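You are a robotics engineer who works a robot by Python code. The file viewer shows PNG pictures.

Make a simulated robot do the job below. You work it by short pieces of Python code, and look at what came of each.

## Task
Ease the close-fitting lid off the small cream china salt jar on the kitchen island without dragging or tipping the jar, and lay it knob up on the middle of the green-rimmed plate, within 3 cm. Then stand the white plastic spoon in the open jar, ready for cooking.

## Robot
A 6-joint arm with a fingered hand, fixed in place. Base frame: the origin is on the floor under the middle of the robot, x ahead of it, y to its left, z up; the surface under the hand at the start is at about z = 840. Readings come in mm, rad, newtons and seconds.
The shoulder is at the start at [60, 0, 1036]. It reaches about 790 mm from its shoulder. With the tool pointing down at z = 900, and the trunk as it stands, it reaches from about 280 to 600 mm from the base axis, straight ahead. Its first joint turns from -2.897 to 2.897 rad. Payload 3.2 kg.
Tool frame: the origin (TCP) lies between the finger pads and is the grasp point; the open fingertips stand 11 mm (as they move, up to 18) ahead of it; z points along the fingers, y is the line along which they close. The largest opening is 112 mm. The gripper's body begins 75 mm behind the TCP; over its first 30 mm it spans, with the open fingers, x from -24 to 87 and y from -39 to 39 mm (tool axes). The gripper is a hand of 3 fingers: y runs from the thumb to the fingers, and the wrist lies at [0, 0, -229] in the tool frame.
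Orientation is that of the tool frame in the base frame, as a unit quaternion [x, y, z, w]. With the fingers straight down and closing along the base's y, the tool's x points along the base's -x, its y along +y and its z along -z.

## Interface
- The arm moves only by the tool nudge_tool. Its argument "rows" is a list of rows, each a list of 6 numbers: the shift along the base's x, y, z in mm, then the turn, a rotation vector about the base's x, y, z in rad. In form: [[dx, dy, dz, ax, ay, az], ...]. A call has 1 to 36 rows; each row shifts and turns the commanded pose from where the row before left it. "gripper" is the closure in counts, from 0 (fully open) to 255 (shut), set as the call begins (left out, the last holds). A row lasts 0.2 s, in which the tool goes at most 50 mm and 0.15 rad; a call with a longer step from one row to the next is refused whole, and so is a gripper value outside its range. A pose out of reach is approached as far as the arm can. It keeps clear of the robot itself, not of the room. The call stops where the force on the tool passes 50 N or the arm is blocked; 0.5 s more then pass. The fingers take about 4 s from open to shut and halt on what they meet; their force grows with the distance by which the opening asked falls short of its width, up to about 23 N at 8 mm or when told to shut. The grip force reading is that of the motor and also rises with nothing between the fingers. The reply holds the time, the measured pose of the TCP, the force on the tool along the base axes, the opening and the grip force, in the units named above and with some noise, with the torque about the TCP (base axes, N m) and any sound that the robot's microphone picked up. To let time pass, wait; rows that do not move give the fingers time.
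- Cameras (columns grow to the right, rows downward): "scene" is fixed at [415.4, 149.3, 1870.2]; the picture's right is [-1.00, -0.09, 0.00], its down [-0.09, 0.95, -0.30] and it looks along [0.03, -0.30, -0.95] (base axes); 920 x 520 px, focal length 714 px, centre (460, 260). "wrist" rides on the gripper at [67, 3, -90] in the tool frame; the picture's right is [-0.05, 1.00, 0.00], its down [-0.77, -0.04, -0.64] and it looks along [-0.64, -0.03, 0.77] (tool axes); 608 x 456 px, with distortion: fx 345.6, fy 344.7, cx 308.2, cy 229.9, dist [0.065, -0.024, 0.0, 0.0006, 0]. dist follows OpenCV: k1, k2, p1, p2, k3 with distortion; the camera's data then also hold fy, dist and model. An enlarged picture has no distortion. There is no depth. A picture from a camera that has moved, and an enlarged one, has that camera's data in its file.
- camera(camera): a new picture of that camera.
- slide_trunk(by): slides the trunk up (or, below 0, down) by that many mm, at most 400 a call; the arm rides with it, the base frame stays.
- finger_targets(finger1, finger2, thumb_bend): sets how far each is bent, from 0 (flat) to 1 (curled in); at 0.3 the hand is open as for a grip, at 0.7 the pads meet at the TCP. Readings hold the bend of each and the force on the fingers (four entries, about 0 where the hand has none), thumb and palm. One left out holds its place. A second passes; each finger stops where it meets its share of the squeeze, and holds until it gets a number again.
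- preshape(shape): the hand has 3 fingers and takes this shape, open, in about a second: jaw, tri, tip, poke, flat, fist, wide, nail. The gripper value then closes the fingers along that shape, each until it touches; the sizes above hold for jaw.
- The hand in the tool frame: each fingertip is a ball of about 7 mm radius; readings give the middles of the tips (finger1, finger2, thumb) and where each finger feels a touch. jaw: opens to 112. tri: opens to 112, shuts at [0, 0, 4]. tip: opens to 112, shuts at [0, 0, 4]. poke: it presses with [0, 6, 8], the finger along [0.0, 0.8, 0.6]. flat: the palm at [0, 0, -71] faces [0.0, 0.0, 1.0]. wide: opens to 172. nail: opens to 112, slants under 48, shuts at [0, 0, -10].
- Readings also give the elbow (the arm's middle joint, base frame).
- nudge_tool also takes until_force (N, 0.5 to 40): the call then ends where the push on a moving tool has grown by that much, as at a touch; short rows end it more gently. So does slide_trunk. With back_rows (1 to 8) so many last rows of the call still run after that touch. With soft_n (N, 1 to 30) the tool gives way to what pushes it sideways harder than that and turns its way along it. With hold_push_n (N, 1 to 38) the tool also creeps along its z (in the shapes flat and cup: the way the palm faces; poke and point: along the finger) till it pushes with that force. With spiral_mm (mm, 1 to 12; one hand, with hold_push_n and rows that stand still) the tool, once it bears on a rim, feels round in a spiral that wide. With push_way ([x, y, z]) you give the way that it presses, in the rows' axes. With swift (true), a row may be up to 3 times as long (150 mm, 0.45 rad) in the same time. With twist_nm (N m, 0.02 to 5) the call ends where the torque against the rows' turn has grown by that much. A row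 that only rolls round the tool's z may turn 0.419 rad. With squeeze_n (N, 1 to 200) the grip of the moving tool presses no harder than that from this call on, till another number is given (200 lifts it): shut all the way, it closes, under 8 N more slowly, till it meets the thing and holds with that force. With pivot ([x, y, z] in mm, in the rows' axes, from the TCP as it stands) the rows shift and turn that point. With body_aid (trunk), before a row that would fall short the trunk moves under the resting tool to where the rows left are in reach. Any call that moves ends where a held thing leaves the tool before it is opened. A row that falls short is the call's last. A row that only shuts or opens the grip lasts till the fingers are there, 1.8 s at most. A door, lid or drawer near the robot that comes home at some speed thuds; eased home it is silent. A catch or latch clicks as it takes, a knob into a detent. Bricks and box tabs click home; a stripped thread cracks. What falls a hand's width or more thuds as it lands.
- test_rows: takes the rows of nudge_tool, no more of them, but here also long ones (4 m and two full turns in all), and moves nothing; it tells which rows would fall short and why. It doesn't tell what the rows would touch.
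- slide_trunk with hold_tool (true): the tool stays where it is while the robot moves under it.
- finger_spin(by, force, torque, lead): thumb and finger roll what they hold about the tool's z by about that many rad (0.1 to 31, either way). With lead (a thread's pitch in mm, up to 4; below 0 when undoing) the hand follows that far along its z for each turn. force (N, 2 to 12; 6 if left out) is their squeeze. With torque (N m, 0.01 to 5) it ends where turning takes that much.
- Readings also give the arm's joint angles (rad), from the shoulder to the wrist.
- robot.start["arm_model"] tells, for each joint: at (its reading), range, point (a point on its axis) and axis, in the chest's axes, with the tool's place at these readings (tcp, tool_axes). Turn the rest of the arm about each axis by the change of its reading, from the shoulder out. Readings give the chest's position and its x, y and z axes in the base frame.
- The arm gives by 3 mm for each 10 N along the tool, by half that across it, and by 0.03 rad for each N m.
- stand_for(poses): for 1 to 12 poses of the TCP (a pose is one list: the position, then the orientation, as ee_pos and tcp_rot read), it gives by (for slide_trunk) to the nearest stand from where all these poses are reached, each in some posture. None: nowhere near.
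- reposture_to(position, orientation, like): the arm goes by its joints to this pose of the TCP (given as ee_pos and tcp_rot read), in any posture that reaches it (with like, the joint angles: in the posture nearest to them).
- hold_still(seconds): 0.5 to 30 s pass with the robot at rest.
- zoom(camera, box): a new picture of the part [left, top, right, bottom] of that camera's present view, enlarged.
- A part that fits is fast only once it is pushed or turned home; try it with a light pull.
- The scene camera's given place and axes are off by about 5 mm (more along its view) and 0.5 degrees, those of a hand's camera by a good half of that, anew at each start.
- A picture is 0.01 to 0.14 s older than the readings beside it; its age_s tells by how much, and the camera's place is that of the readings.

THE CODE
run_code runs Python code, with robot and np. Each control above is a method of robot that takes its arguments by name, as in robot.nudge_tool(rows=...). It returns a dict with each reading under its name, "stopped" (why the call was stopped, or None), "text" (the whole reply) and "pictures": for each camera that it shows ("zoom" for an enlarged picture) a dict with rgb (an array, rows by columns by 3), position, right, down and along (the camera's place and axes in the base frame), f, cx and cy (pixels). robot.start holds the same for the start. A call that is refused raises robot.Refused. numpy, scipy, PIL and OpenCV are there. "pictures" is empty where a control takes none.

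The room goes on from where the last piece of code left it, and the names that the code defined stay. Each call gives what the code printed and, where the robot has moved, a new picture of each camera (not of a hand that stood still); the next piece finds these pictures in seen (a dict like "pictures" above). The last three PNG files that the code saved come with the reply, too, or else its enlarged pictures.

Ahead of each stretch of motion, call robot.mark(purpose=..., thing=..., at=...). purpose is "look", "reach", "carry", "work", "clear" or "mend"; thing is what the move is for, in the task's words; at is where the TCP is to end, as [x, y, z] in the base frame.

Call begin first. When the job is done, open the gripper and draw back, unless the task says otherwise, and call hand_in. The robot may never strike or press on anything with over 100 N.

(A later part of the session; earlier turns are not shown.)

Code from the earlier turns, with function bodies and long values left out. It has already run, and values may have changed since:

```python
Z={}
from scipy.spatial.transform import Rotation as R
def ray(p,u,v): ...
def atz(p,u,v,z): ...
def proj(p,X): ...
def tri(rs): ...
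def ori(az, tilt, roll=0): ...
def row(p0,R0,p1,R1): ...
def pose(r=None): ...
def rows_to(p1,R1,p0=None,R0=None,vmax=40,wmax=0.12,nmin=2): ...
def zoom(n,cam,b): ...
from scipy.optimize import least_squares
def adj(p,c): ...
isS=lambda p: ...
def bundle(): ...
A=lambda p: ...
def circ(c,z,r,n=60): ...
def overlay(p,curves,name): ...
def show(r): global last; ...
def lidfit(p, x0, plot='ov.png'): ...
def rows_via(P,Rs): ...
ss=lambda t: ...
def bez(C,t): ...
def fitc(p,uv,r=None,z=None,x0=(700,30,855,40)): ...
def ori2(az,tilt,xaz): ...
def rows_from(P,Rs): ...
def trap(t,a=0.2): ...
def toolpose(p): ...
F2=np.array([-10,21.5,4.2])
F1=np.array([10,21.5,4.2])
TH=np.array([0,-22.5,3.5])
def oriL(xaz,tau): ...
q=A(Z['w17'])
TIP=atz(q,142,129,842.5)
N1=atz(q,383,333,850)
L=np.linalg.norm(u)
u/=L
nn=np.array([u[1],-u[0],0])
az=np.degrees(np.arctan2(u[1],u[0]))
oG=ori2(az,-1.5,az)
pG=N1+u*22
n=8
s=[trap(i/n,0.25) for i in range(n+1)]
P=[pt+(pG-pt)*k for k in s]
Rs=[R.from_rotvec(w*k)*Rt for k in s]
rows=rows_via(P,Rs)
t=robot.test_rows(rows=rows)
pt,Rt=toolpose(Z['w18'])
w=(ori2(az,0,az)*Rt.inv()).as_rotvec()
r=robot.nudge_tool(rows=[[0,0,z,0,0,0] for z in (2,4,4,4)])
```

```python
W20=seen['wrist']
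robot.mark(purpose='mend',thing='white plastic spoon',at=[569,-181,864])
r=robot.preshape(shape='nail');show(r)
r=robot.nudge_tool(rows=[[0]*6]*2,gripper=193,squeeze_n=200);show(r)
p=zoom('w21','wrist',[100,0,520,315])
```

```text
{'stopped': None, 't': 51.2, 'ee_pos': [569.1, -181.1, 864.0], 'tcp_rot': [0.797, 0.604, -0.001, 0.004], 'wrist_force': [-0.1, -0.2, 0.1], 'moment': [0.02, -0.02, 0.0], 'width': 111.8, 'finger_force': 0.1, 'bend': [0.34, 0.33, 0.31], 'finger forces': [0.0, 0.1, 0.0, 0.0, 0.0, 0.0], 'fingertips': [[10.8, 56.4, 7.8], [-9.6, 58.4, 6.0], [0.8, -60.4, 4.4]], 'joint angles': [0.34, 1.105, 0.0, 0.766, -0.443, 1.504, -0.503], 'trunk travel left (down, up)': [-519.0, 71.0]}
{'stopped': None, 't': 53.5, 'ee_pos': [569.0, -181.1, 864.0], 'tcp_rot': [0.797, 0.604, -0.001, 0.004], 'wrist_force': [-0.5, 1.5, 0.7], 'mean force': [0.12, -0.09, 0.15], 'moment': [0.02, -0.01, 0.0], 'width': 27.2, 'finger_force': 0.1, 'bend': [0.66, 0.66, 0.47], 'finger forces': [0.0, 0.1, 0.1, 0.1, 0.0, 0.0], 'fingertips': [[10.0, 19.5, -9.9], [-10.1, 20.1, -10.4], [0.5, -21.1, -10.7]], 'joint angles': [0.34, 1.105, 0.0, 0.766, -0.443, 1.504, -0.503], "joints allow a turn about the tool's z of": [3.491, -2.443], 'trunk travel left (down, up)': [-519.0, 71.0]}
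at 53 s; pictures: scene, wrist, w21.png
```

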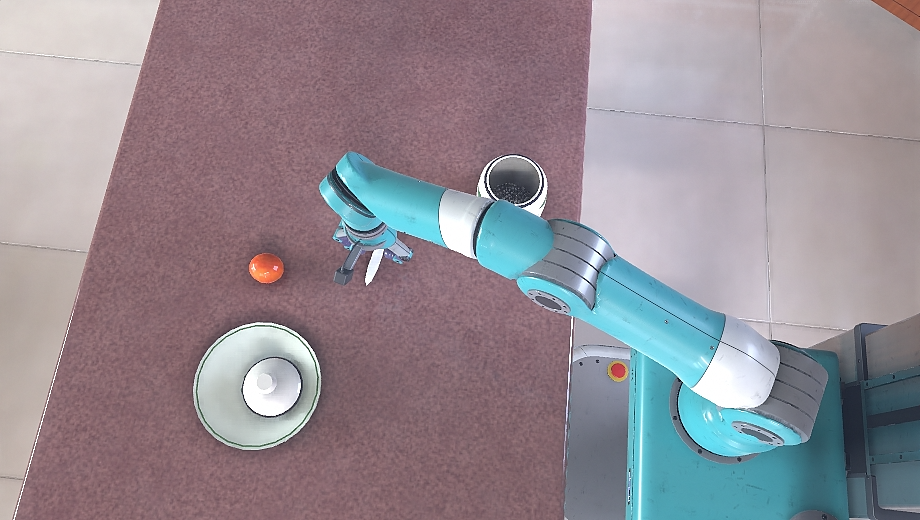

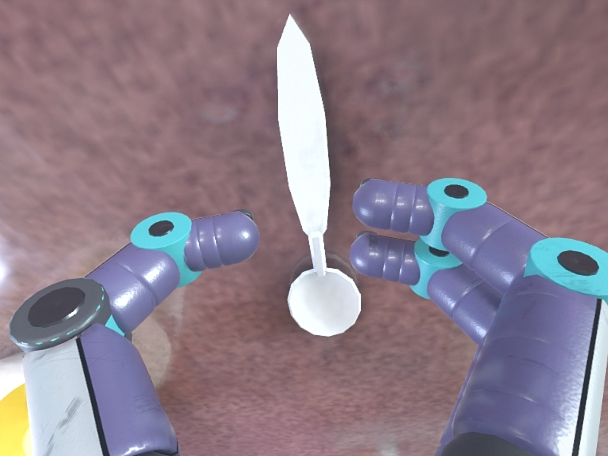

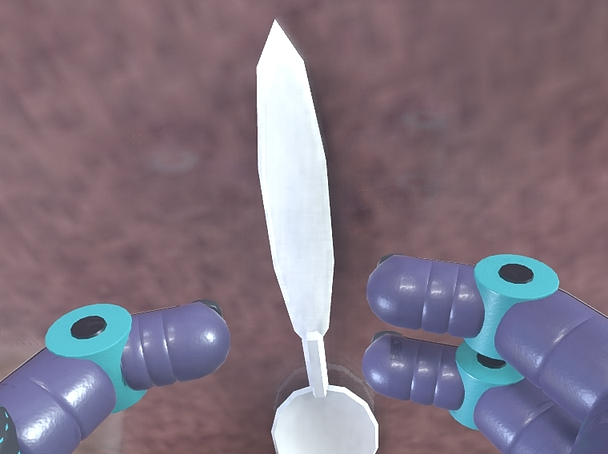

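```python
q=A(Z['w21']);pt,Rt=toolpose(Z['w21'])
TIP=atz(q,276,18,842.5);N1=atz(q,314,335,850);u=(TIP-N1)*[1,1,0];L=np.linalg.norm(u);u/=L;nn=np.array([u[1],-u[0],0]);az=np.degrees(np.arctan2(u[1],u[0]))
print(TIP,N1,L,az,pt)
for uv in [(258,170),(326,162),(274,268),(334,262),(257,68),(303,62)]:
    X=atz(q,*uv,845.5);print(uv,round((X-N1)@u,1),round((X-N1)@nn,1))
oG=ori2(az,0,az);pG=N1+u*35;pG[2]=842
rows=rows_to(pG,oG,pt,Rt,vmax=6)+[[0,0,-1,0,0,0]]*8
t=robot.test_rows(rows=rows);print(t['text'])
if t['text'].startswith('every') and 66<L<79:
    robot.mark(purpose='reach',thing='white plastic spoon',at=[float(pG[0]),float(pG[1]),838])
    r=robot.nudge_tool(rows=rows,until_force=3);show(r)
    p=zoom('w22','wrist',[160,110,460,335])
```

```text
[ 579.745 -132.425  842.5  ] [ 564.998 -202.239  850.   ] 71.3552087017523 78.07200410326094 [ 569.252 -180.921  864.57 ]
(258, 170) 44.2 -7.8
(326, 162) 44.3 7.0
(274, 268) 19.0 -8.0
(334, 262) 19.1 6.9
(257, 68) 64.0 -4.6
(303, 62) 64.1 4.2
every row is in reach
fingertips at the last pose, as now bent (base frame): [[593.0, -163.0, 844.0], [589.0, -182.0, 844.0], [551.0, -164.0, 845.0]]
{'stopped': "stopped in row 15: the force on the tool changed by as much as was asked; the commanded pose now lies on the row's line, as far along as the tool got", 't': 57.1, 'ee_pos': [570.8, -168.7, 835.8], 'tcp_rot': [0.777, 0.629, 0.001, 0.001], 'wrist_force': [-0.2, -0.4, 0.4], 'moment': [-0.01, 0.01, 0.01], 'width': 27.9, 'finger_force': 0.0, 'bend': [0.65, 0.65, 0.47], 'finger forces': [0.0, 0.2, 0.0, 0.0, 0.5, 0.0], 'fingertips': [[10.2, 20.7, -10.1], [-10.1, 20.1, -10.4], [0.5, -21.1, -10.7]], 'touch': [None, None, [0.4, -21.2, -3.0]], 'joint angles': [0.318, 1.136, 0.0, 0.81, -0.405, 1.414, -0.511], "joints allow a turn about the tool's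 z of": [3.491, -2.443], 'trunk travel left (down, up)': [-519.0, 71.0], 'stopped in row 15': "the force on the tool changed by as much as was asked; the commanded pose now lies on the row's line, as far along as the tool got"}
at 57 s; pictures: scene, wrist, w22.png
```

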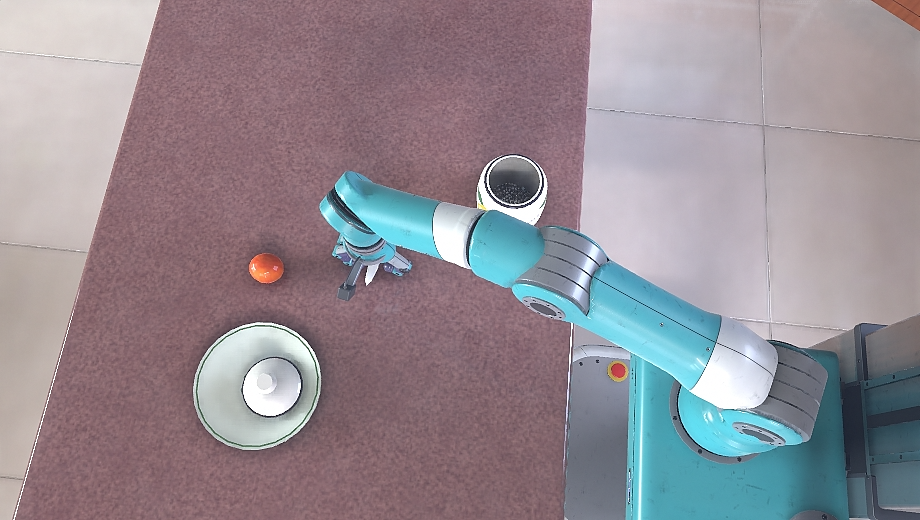

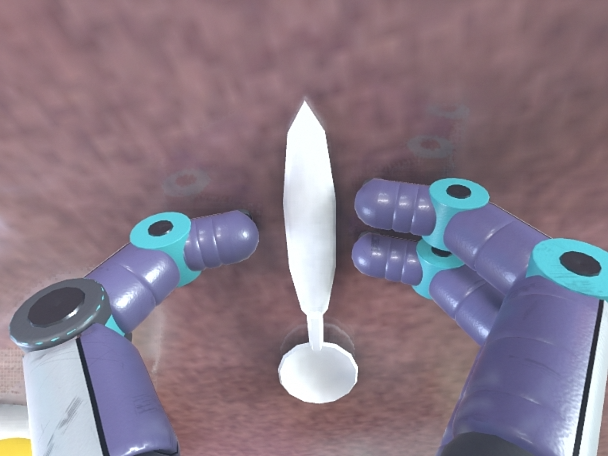

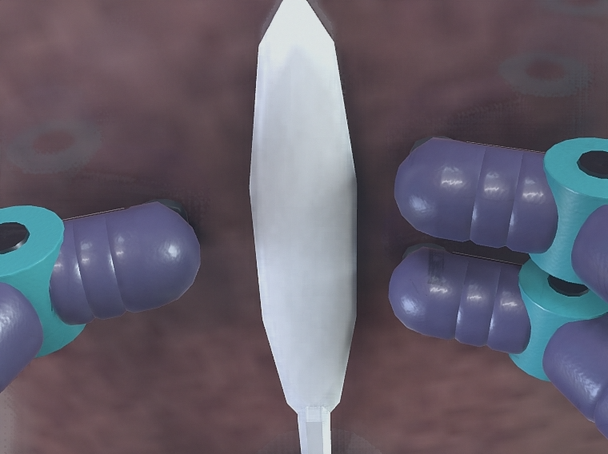

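```python
r=robot.nudge_tool(rows=[[0.6,-0.1,0,0,0,0]]+[[0]*6]*9,gripper=255,squeeze_n=5,hold_push_n=3);show(r)
p=zoom('w23','wrist',[160,110,460,335])
```

```text
{'stopped': None, 't': 60.2, 'ee_pos': [571.7, -168.7, 836.9], 'tcp_rot': [0.777, 0.629, 0.001, 0.001], 'wrist_force': [-0.6, 0.0, 2.8], 'mean force': [-0.04, -0.26, 2.93], 'moment': [-0.03, 0.0, -0.01], 'width': 9.2, 'finger_force': 5.3, 'bend': [0.73, 0.73, 0.91], 'finger forces': [1.9, 3.2, 0.0, 0.0, 5.2, 0.0], 'fingertips': [[9.7, 9.8, -9.9], [-9.6, 10.5, -10.3], [0.3, -13.3, -10.3]], 'touch': [[10.0, 5.6, -9.4], [-10.6, 5.5, -7.9], [-0.4, -9.5, -9.0]], 'joint angles': [0.318, 1.141, 0.0, 0.801, -0.407, 1.419, -0.513], "joints allow a turn about the tool's z of": [3.491, -2.443], 'trunk travel left (down, up)': [-519.0, 71.0]}
at 60 s; pictures: scene, wrist, w23.png
```

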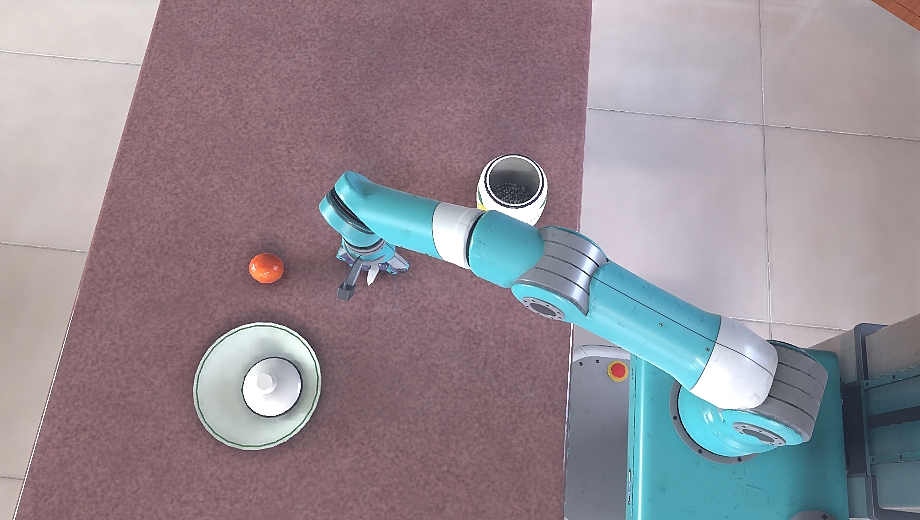

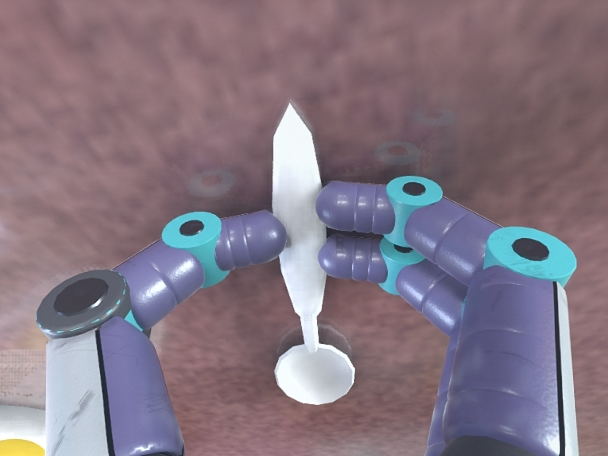

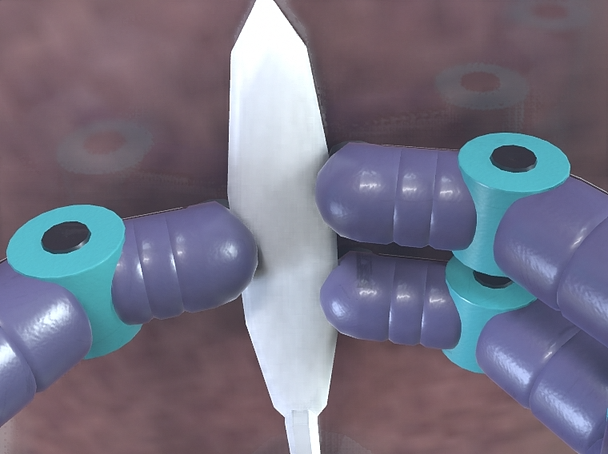

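```python
robot.mark(purpose='carry',thing='white plastic spoon',at=[571.7,-168.7,861])
r=robot.nudge_tool(rows=[[0,0,8,0,0,0]]*3);show(r)
p=zoom('w24','wrist',[160,110,460,335])
```

```text
{'stopped': None, 't': 61.3, 'ee_pos': [571.1, -169.2, 858.9], 'tcp_rot': [0.777, 0.629, 0.001, 0.001], 'wrist_force': [-0.8, 0.3, -0.5], 'moment': [0.02, 0.01, -0.01], 'width': 8.4, 'finger_force': 5.1, 'bend': [0.73, 0.73, 0.91], 'finger forces': [1.8, 1.7, 0.1, 0.0, 3.5, 0.1], 'fingertips': [[9.7, 9.8, -9.9], [-9.6, 10.5, -10.3], [0.3, -13.3, -10.3]], 'touch': [[10.2, 4.4, -9.9], [-9.8, 5.5, -8.8], [-0.1, -7.3, -9.6]], 'joint angles': [0.318, 1.11, 0.0, 0.78, -0.431, 1.484, -0.539], "joints allow a turn about the tool's z of": [3.491, -2.443], 'trunk travel left (down, up)': [-519.0, 71.0]}
at 61 s; pictures: scene, wrist, w24.png
```

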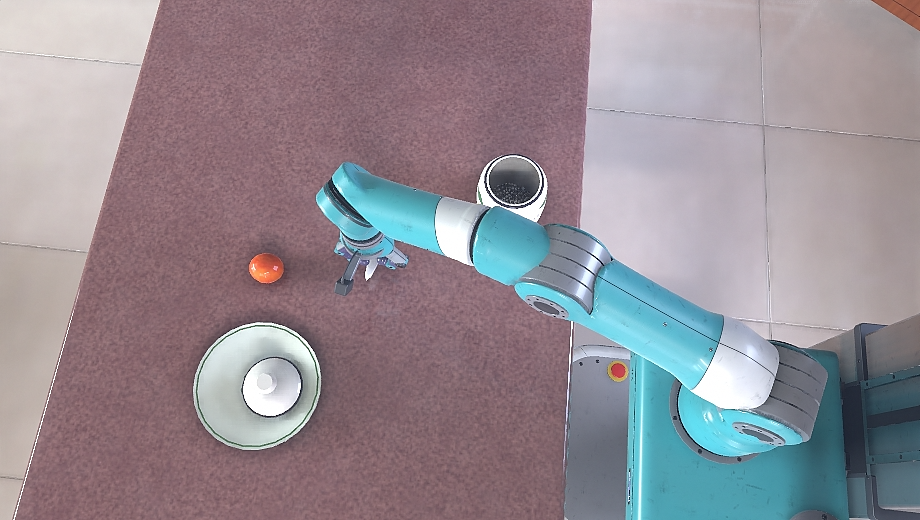

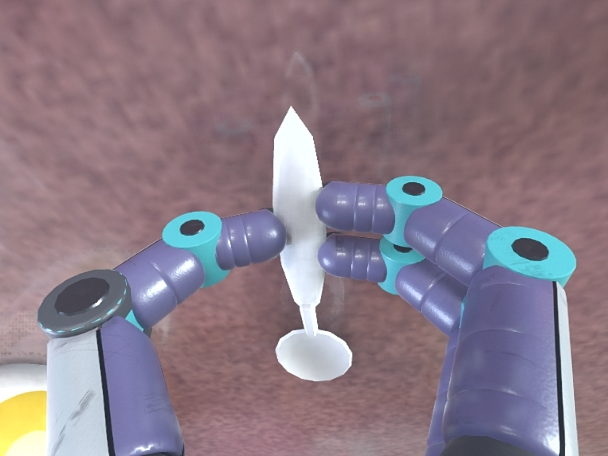

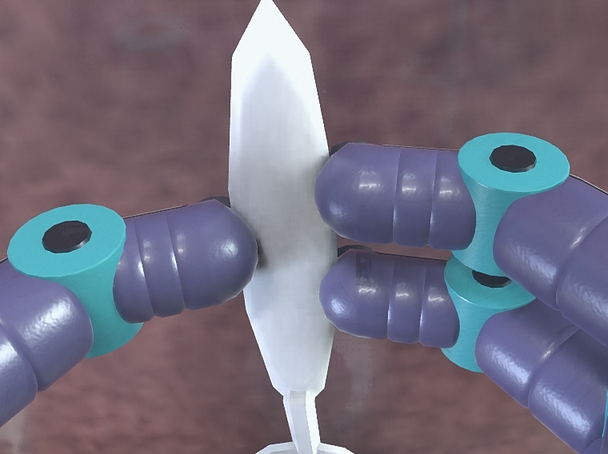

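```python
W24=seen['wrist']
def spoon_in_tool(p,uv_tip,uv_n1,uv_bowl):
    q=A(p);pt,Rt=toolpose(p)
    model=np.array([[36.5,0,2.7],[-35,0,-4.8],[-85.5,0,-0.4]])
    def X(x,m): return x[:3]+R.from_rotvec([0,x[3],x[4]]).apply(m)
    def res(x): return np.r_[(proj(q,pt+Rt.apply(X(x,model)))-np.array([uv_tip,uv_n1,uv_bowl])).ravel(),(x[2]+8)*2]
    s=least_squares(res,[0,-1.5,-8,0.1,0]);return s.x,s.fun,X(s.x,np.array([[-112,0,0],[-85.5,0,0],[0,0,0]]))
x,f,SP=spoon_in_tool(W24,(291,106),(307,307),(314,355));print(x,f,SP)
JC=np.array([374.8,-282.6,0]);phi=30;e=np.array([np.cos(np.radians(phi)),np.sin(np.radians(phi)),0])
oS=ori2(phi,66,phi);tipT=JC-6*e+[0,0,962];pS=tipT-oS.apply(SP[0]);print(pS,pS+oS.apply(SP))
p0,R0=pose();n=21;s=[trap(i/n,0.25) for i in range(n+1)]
P=[bez([p0,p0+[-25,0,130],pS+[55,40,15],pS],k) for k in s]
w=(oS*R0.inv()).as_rotvec();Rs=[R.from_rotvec(w*trap((k-0.04)/0.96,0.15))*R0 for k in s]
for a,b in list(zip(P,Rs))[::2]:
    X=a+b.apply(SP[0]);print(round(float(np.linalg.norm((X-JC)[:2]))),round(float(X[2])),end=' | ')
rows=rows_via(P,Rs);print(np.max([[np.linalg.norm(r[:3]),np.linalg.norm(r[3:])] for r in rows],0))
t=robot.test_rows(rows=rows+[[0,0,-108,0,0,0],list(-60*e+[0,0,60])+[0,0,0]]);print(t['text'])
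if t['text'].startswith('every'):
    robot.mark(purpose='carry',thing='white plastic spoon',at=list(map(float,pS+[0,0,-104])))
    r=robot.nudge_tool(rows=rows);show(r)
    p=zoom('w25','wrist',[160,230,460,455])
```

```text
[-0.062 -2.625 -8.227  0.111 -0.005] [-0.184  0.306  0.738 -1.206 -0.58   0.658 -0.454] [[-111.369   -2.114    4.203]
 [ -85.033   -2.235    1.262]
 [  -0.062   -2.625   -8.227]]
[ 406.565 -266.702 1065.45 ] [[ 369.604 -285.6    962.   ]
 [ 376.493 -281.483  987.255]
 [ 398.722 -268.199 1068.74 ]]
171 855 | 169 864 | 161 890 | 139 917 | 111 937 | 84 952 | 58 962 | 35 967 | 17 967 | 4 964 | 5 962 | [23.323  0.109]
every row is in reach
fingertips at the last pose, as now bent (base frame): [[356.0, -307.0, 1031.0], [349.0, -311.0, 1012.0], [340.0, -290.0, 1022.0]]
{'stopped': None, 't': 65.7, 'ee_pos': [407.9, -265.0, 1064.5], 'tcp_rot': [0.81, 0.219, 0.524, -0.143], 'wrist_force': [-0.1, -0.2, -0.1], 'moment': [-0.01, -0.04, -0.02], 'width': 8.2, 'finger_force': 4.8, 'bend': [0.73, 0.73, 0.91], 'finger forces': [1.8, 2.3, 0.1, 0.0, 3.7, 0.1], 'fingertips': [[9.7, 9.8, -9.9], [-10.3, 9.3, -10.1], [0.3, -13.3, -10.3]], 'touch': [[10.5, 4.4, -9.1], [-10.0, 3.9, -9.6], [0.0, -8.1, -9.4]], 'joint angles': [1.147, 0.504, 0.0, 1.665, 0.644, 1.703, -1.107], "joints allow a turn about the tool's z of": [4.014, -1.745], 'trunk travel left (down, up)': [-519.0, 71.0]}
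at 66 s; pictures: scene, wrist, w25.png
```

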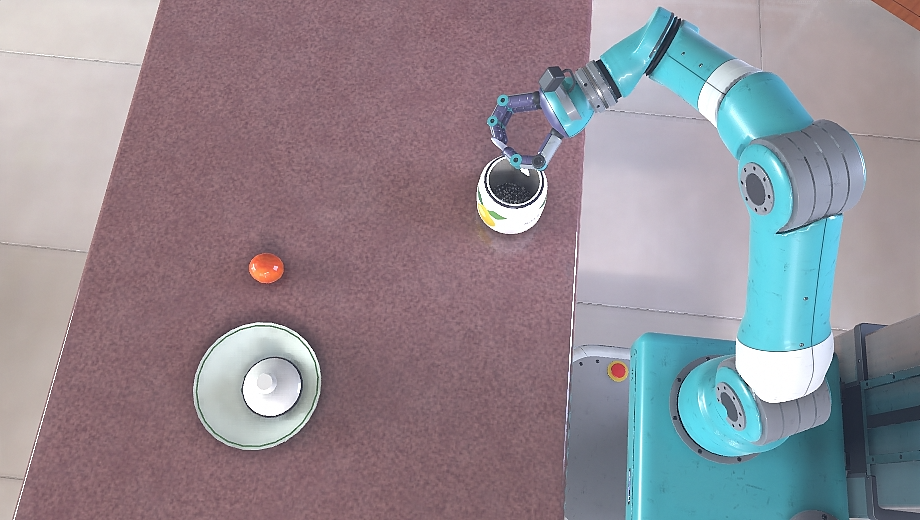

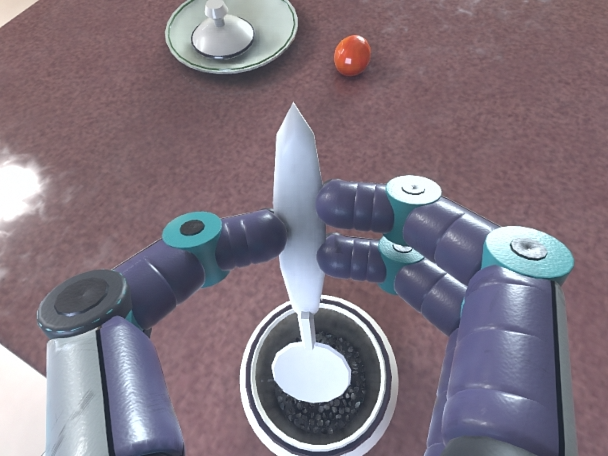

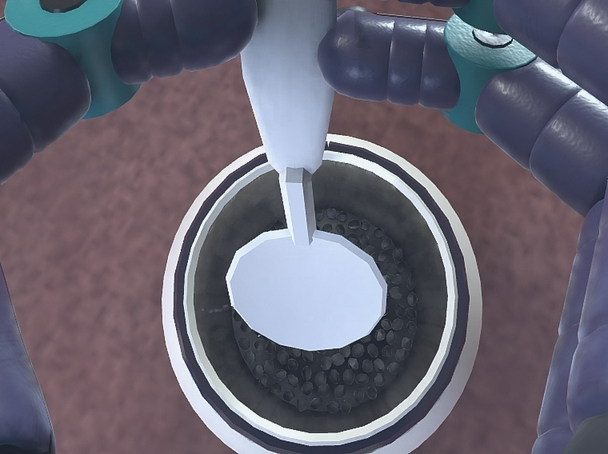

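```python
W25=seen['wrist']
x,f,SP=spoon_in_tool(W25,(293,102),(305,314),(311,372));pt,Rt=toolpose(W25);X=pt+Rt.apply(SP);print(x,f,X)
m,_=fitc(Z['w25'],[(196,295),(446,295),(322,433),(335,160),(232,200),(412,200),(232,392),(412,392)],r=36.7,x0=(375,-283,942,36));print(m,_)
JC=np.r_[m[:2],0];side=np.array([-e[1],e[0],0])
print('along',(X-JC)@e,'side',(X-JC)@side)
oS2=ori2(phi,70,phi)
grip=JC+25*e+[0,0,962];pF=grip-oS2.apply(SP[2]);XF=pF+oS2.apply(SP);print(pF,XF,(XF-JC)@e,(XF-JC)@side,pF+oS2.apply([-10,10,-10]))
rows=rows_to(pF+[0,0,8],oS2,pt,Rt,vmax=16)
t=robot.test_rows(rows=rows);print(t['text'])
if t['text'].startswith('every') and np.linalg.norm(m[:2]-[374.8,-282.6])<6:
    robot.mark(purpose='carry',thing='white plastic spoon',at=list(map(float,pF)))
    r=robot.nudge_tool(rows=rows);show(r)
    if r['stopped'] is None:
        r=robot.nudge_tool(rows=[[0,0,-2,0,0,0]]*4,until_force=2);show(r)
    p=zoom('w26','wrist',[130,170,510,455])
    zoom('jar26','scene',[452,133,572,253])
```

```text
[-0.335 -2.837 -8.173  0.02   0.01 ] [-0.181  0.224  0.675 -0.811 -0.516  0.403 -0.347] [[ 362.177 -288.71   966.205]
 [ 371.254 -283.825  990.618]
 [ 400.542 -268.062 1069.383]]
[ 376.633 -283.525  939.245   36.   ] 0.5568734442335028
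along [-15.112  -4.808  28.437] side [2.737 2.43  1.437]
[ 406.453 -269.584  959.52 ] [[ 366.438 -288.154  855.998]
 [ 373.973 -284.101  881.079]
 [ 398.284 -271.025  962.   ]] [-11.144  -2.592  25.   ] [1.089 0.831 0.   ] [ 400.353 -284.653  953.543]
every row is in reach
fingertips at the last pose, as now bent (base frame): [[405.0, -280.0, 980.0], [399.0, -283.0, 961.0], [390.0, -263.0, 970.0]]
{'stopped': None, 't': 68.2, 'ee_pos': [405.4, -268.8, 966.7], 'tcp_rot': [0.791, 0.214, 0.553, -0.148], 'wrist_force': [0.6, -0.7, 0.0], 'moment': [0.01, 0.01, -0.04], 'width': 7.8, 'finger_force': 5.1, 'bend': [0.73, 0.73, 0.91], 'finger forces': [1.8, 1.8, 0.0, 0.0, 3.4, 0.0], 'fingertips': [[9.7, 9.8, -9.9], [-10.2, 9.1, -9.1], [0.3, -13.3, -10.3]], 'touch': [[10.0, 5.3, -8.7], [-11.0, 3.9, -8.4], [0.5, -7.1, -8.8]], 'joint angles': [1.169, 0.735, 0.0, 1.756, 0.773, 1.632, -1.401], "joints allow a turn about the tool's z of": [4.363, -1.571], 'trunk travel left (down, up)': [-519.0, 71.0]}
{'stopped': None, 't': 69.3, 'ee_pos': [405.9, -269.7, 958.1], 'tcp_rot': [0.791, 0.214, 0.553, -0.148], 'wrist_force': [-0.1, 0.3, -0.2], 'moment': [0.02, 0.02, 0.01], 'width': 7.8, 'finger_force': 5.2, 'bend': [0.73, 0.73, 0.91], 'finger forces': [2.1, 2.1, 0.1, 0.0, 4.0, 0.0], 'fingertips': [[9.7, 8.7, -10.8], [-10.5, 10.5, -10.2], [0.3, -13.3, -10.3]], 'touch': [[10.0, 4.1, -9.2], [-10.4, 4.0, -9.8], [-0.5, -7.7, -9.1]], 'joint angles': [1.169, 0.752, 0.0, 1.758, 0.778, 1.623, -1.415], "joints allow a turn about the tool's z of": [4.363, -1.571], 'trunk travel left (down, up)': [-519.0, 71.0]}
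at 69 s; pictures: scene, wrist, w26.png, jar26.png
```

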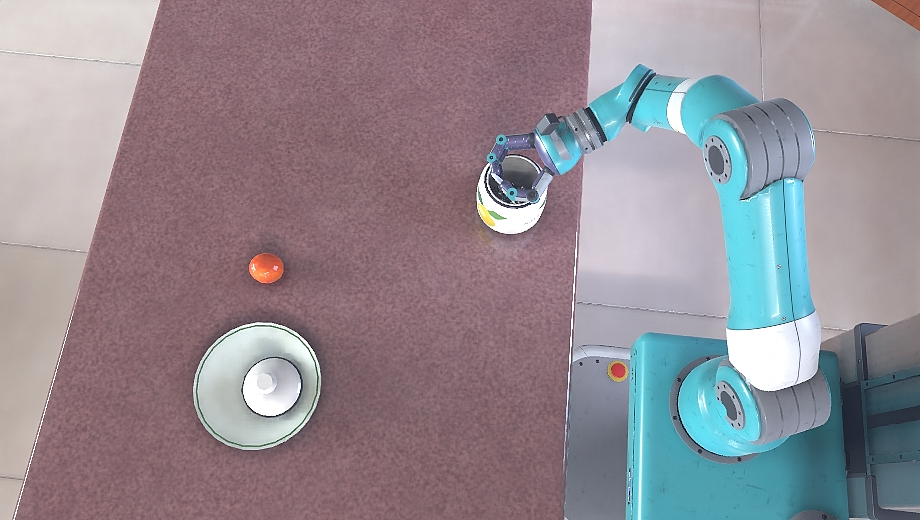

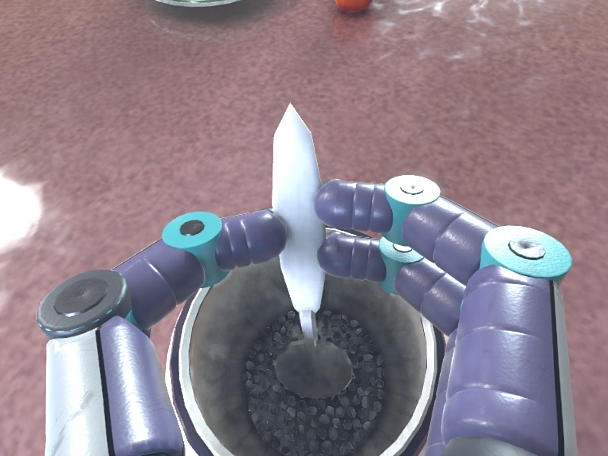

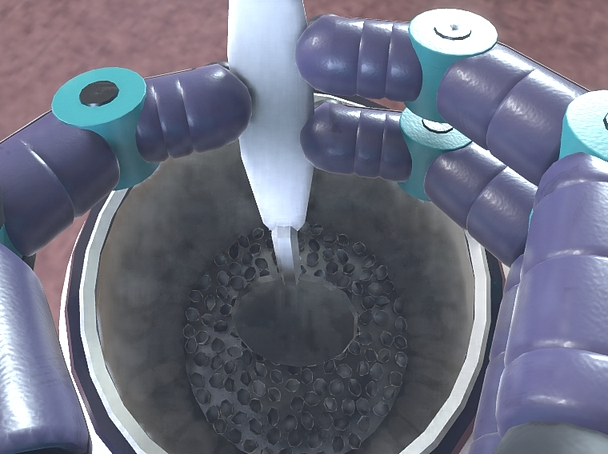

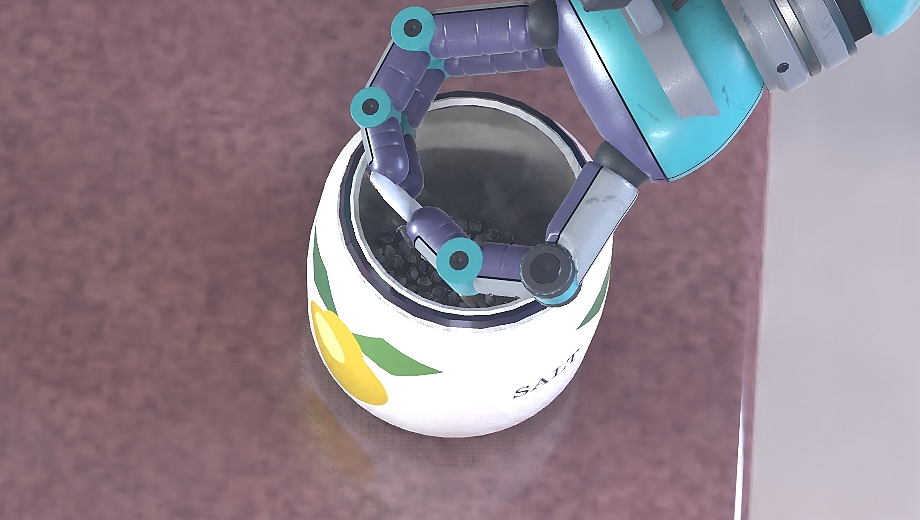

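```python
robot.mark(purpose='clear',thing='white plastic spoon',at=list(map(float,pose()[0])))
r=robot.nudge_tool(rows=[[0]*6]*2,gripper=168);show(r)
p=zoom('w27','wrist',[130,100,510,455])
zoom('jar27','scene',[452,133,572,253]);
```

```text
{'stopped': None, 't': 71.1, 'ee_pos': [405.8, -269.7, 958.4], 'tcp_rot': [0.792, 0.213, 0.553, -0.147], 'wrist_force': [0.2, 0.5, 0.2], 'mean force': [-0.2, 0.01, 0.05], 'moment': [-0.02, -0.01, -0.03], 'width': 37.7, 'finger_force': 0.0, 'bend': [0.6, 0.6, 0.42], 'finger forces': [0.0, 0.1, 0.0, 0.0, 0.0, 0.1], 'fingertips': [[10.4, 24.8, -9.8], [-9.5, 25.6, -8.6], [-0.2, -27.3, -10.5]], 'joint angles': [1.169, 0.752, 0.0, 1.758, 0.778, 1.623, -1.415], "joints allow a turn about the tool's z of": [4.363, -1.571], 'trunk travel left (down, up)': [-519.0, 71.0]}
at 71 s; pictures: scene, wrist, w27.png, jar27.png
```

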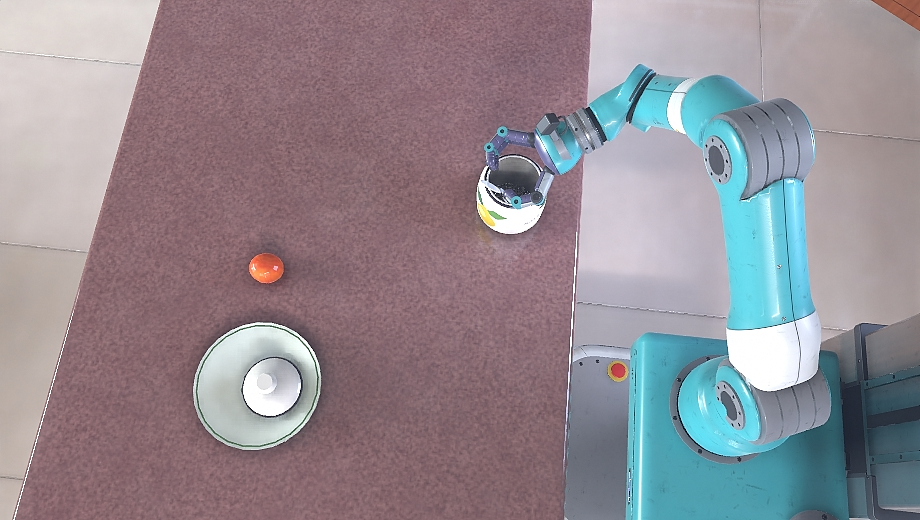

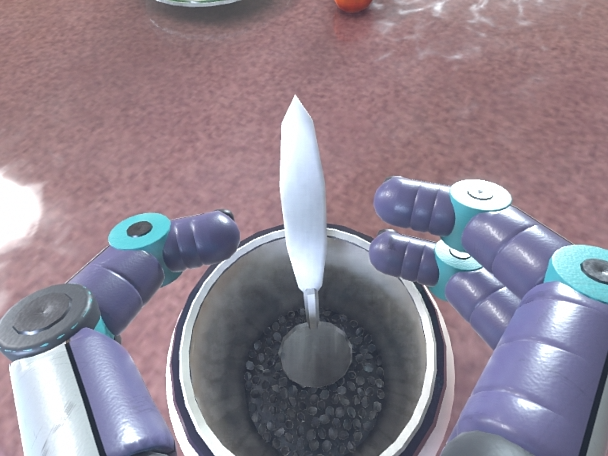

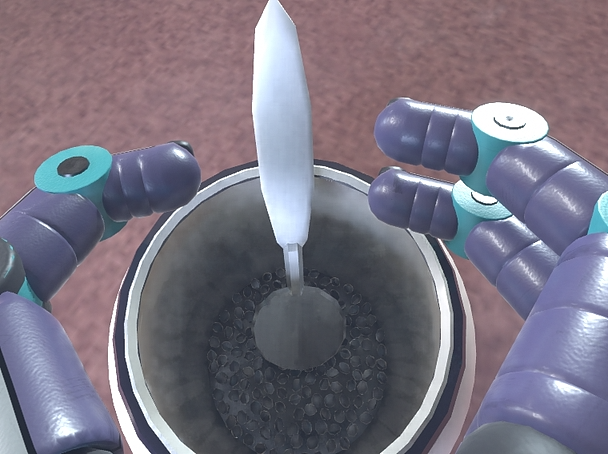

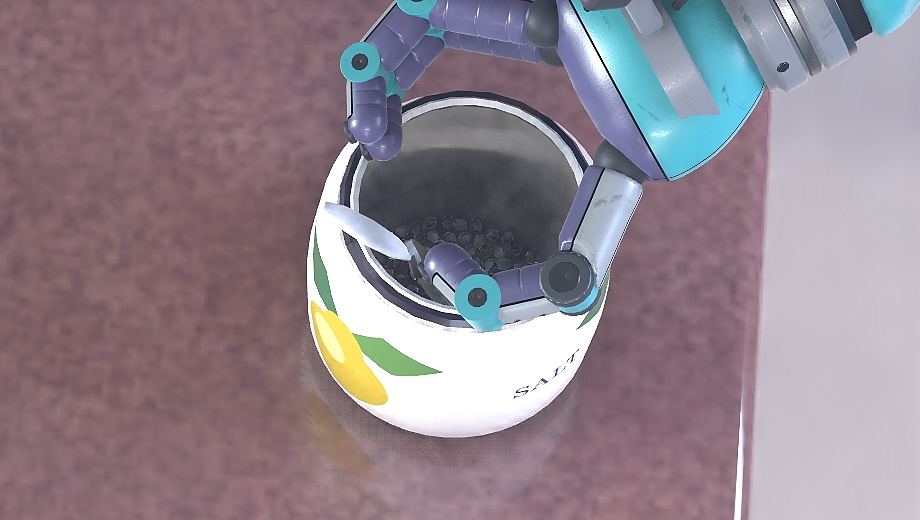

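```python
p0,R0=pose();tgt=p0-65*e+[0,0,125]
rows=rows_to(tgt,R0,vmax=22);t=robot.test_rows(rows=rows);print(t['text'])
if t['text'].startswith('every'):
    robot.mark(purpose='clear',thing='white plastic spoon',at=list(map(float,tgt)))
    r=robot.nudge_tool(rows=rows,gripper=0);show(r)
zoom('jar28','scene',[452,133,572,253]);zoom('plate28','scene',[180,310,335,465]);p=zoom('w28','wrist',[180,150,450,400])
print('lid',fitc(Z['plate28'],[(413,260),(605,250),(515,161),(500,355),(440,195),(578,322)],z=857))
print('plate',fitc(Z['plate28'],[(254,272),(263,215),(315,123),(456,53),(555,68),(632,130),(662,228),(640,332),(574,416),(470,457),(365,441),(287,378)],z=858,x0=(700,30,858,85)))
```

```text
every row is in reach
fingertips at the last pose, as now bent (base frame): [[358.0, -326.0, 1096.0], [352.0, -330.0, 1078.0], [327.0, -283.0, 1087.0]]
{'stopped': None, 't': 73.8, 'ee_pos': [349.1, -300.4, 1083.8], 'tcp_rot': [0.792, 0.213, 0.553, -0.148], 'wrist_force': [-0.5, -0.3, 0.1], 'moment': [0.02, 0.0, -0.01], 'width': 111.6, 'finger_force': 0.1, 'bend': [0.3, 0.3, 0.3], 'finger forces': [0.1, 0.0, 0.1, 0.0, 0.0, 0.0], 'fingertips': [[11.0, 63.2, 3.7], [-10.2, 62.9, 4.9], [0.2, -63.1, 4.0]], 'joint angles': [1.323, 0.539, 0.0, 1.588, 0.487, 1.96, -1.258], "joints allow a turn about the tool's z of": [4.189, -1.745], 'trunk travel left (down, up)': [-519.0, 71.0]}
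lid (array([ 688.818,   32.303, 1961.055,   40.781]), np.float64(0.4244539203416764))
plate (array([709.863,  31.482, 858.   ,  85.753]), np.float64(1.0120326540580749))
at 74 s; pictures: scene, wrist, jar28.png, plate28.png, w28.png
```

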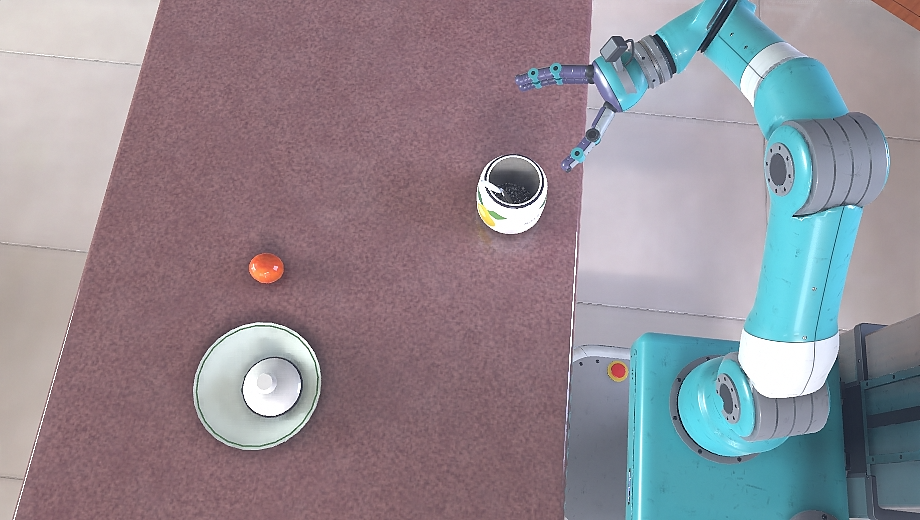

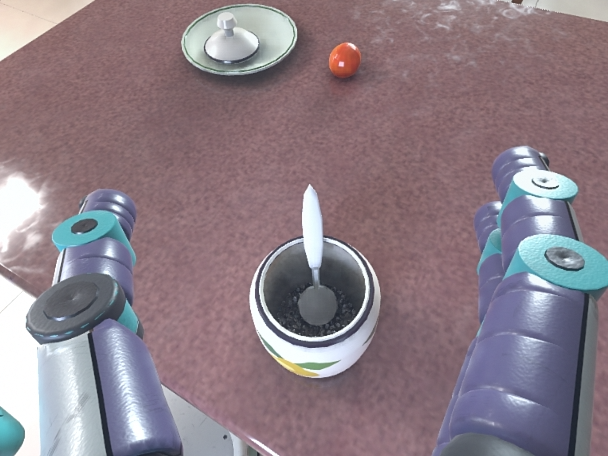

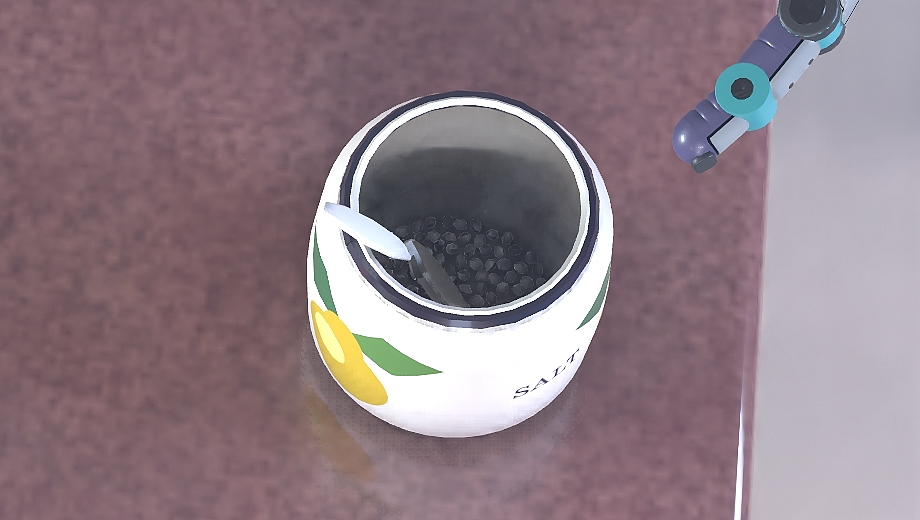

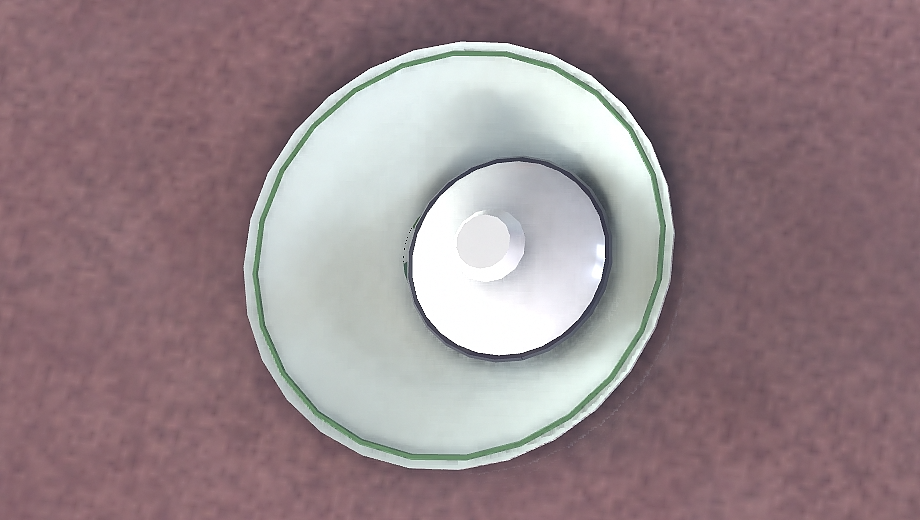

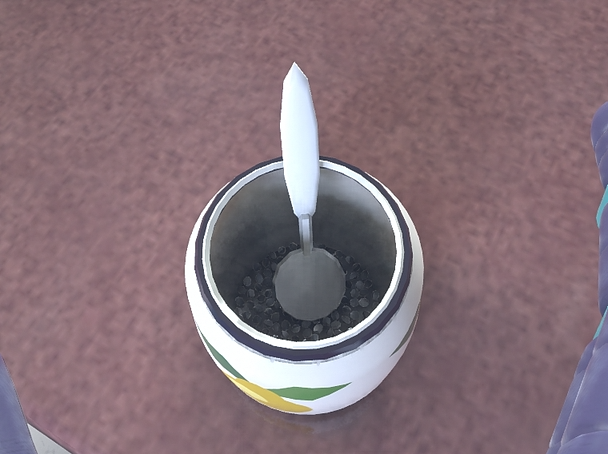

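Request:
hand_in()

```text
Handed in.
```

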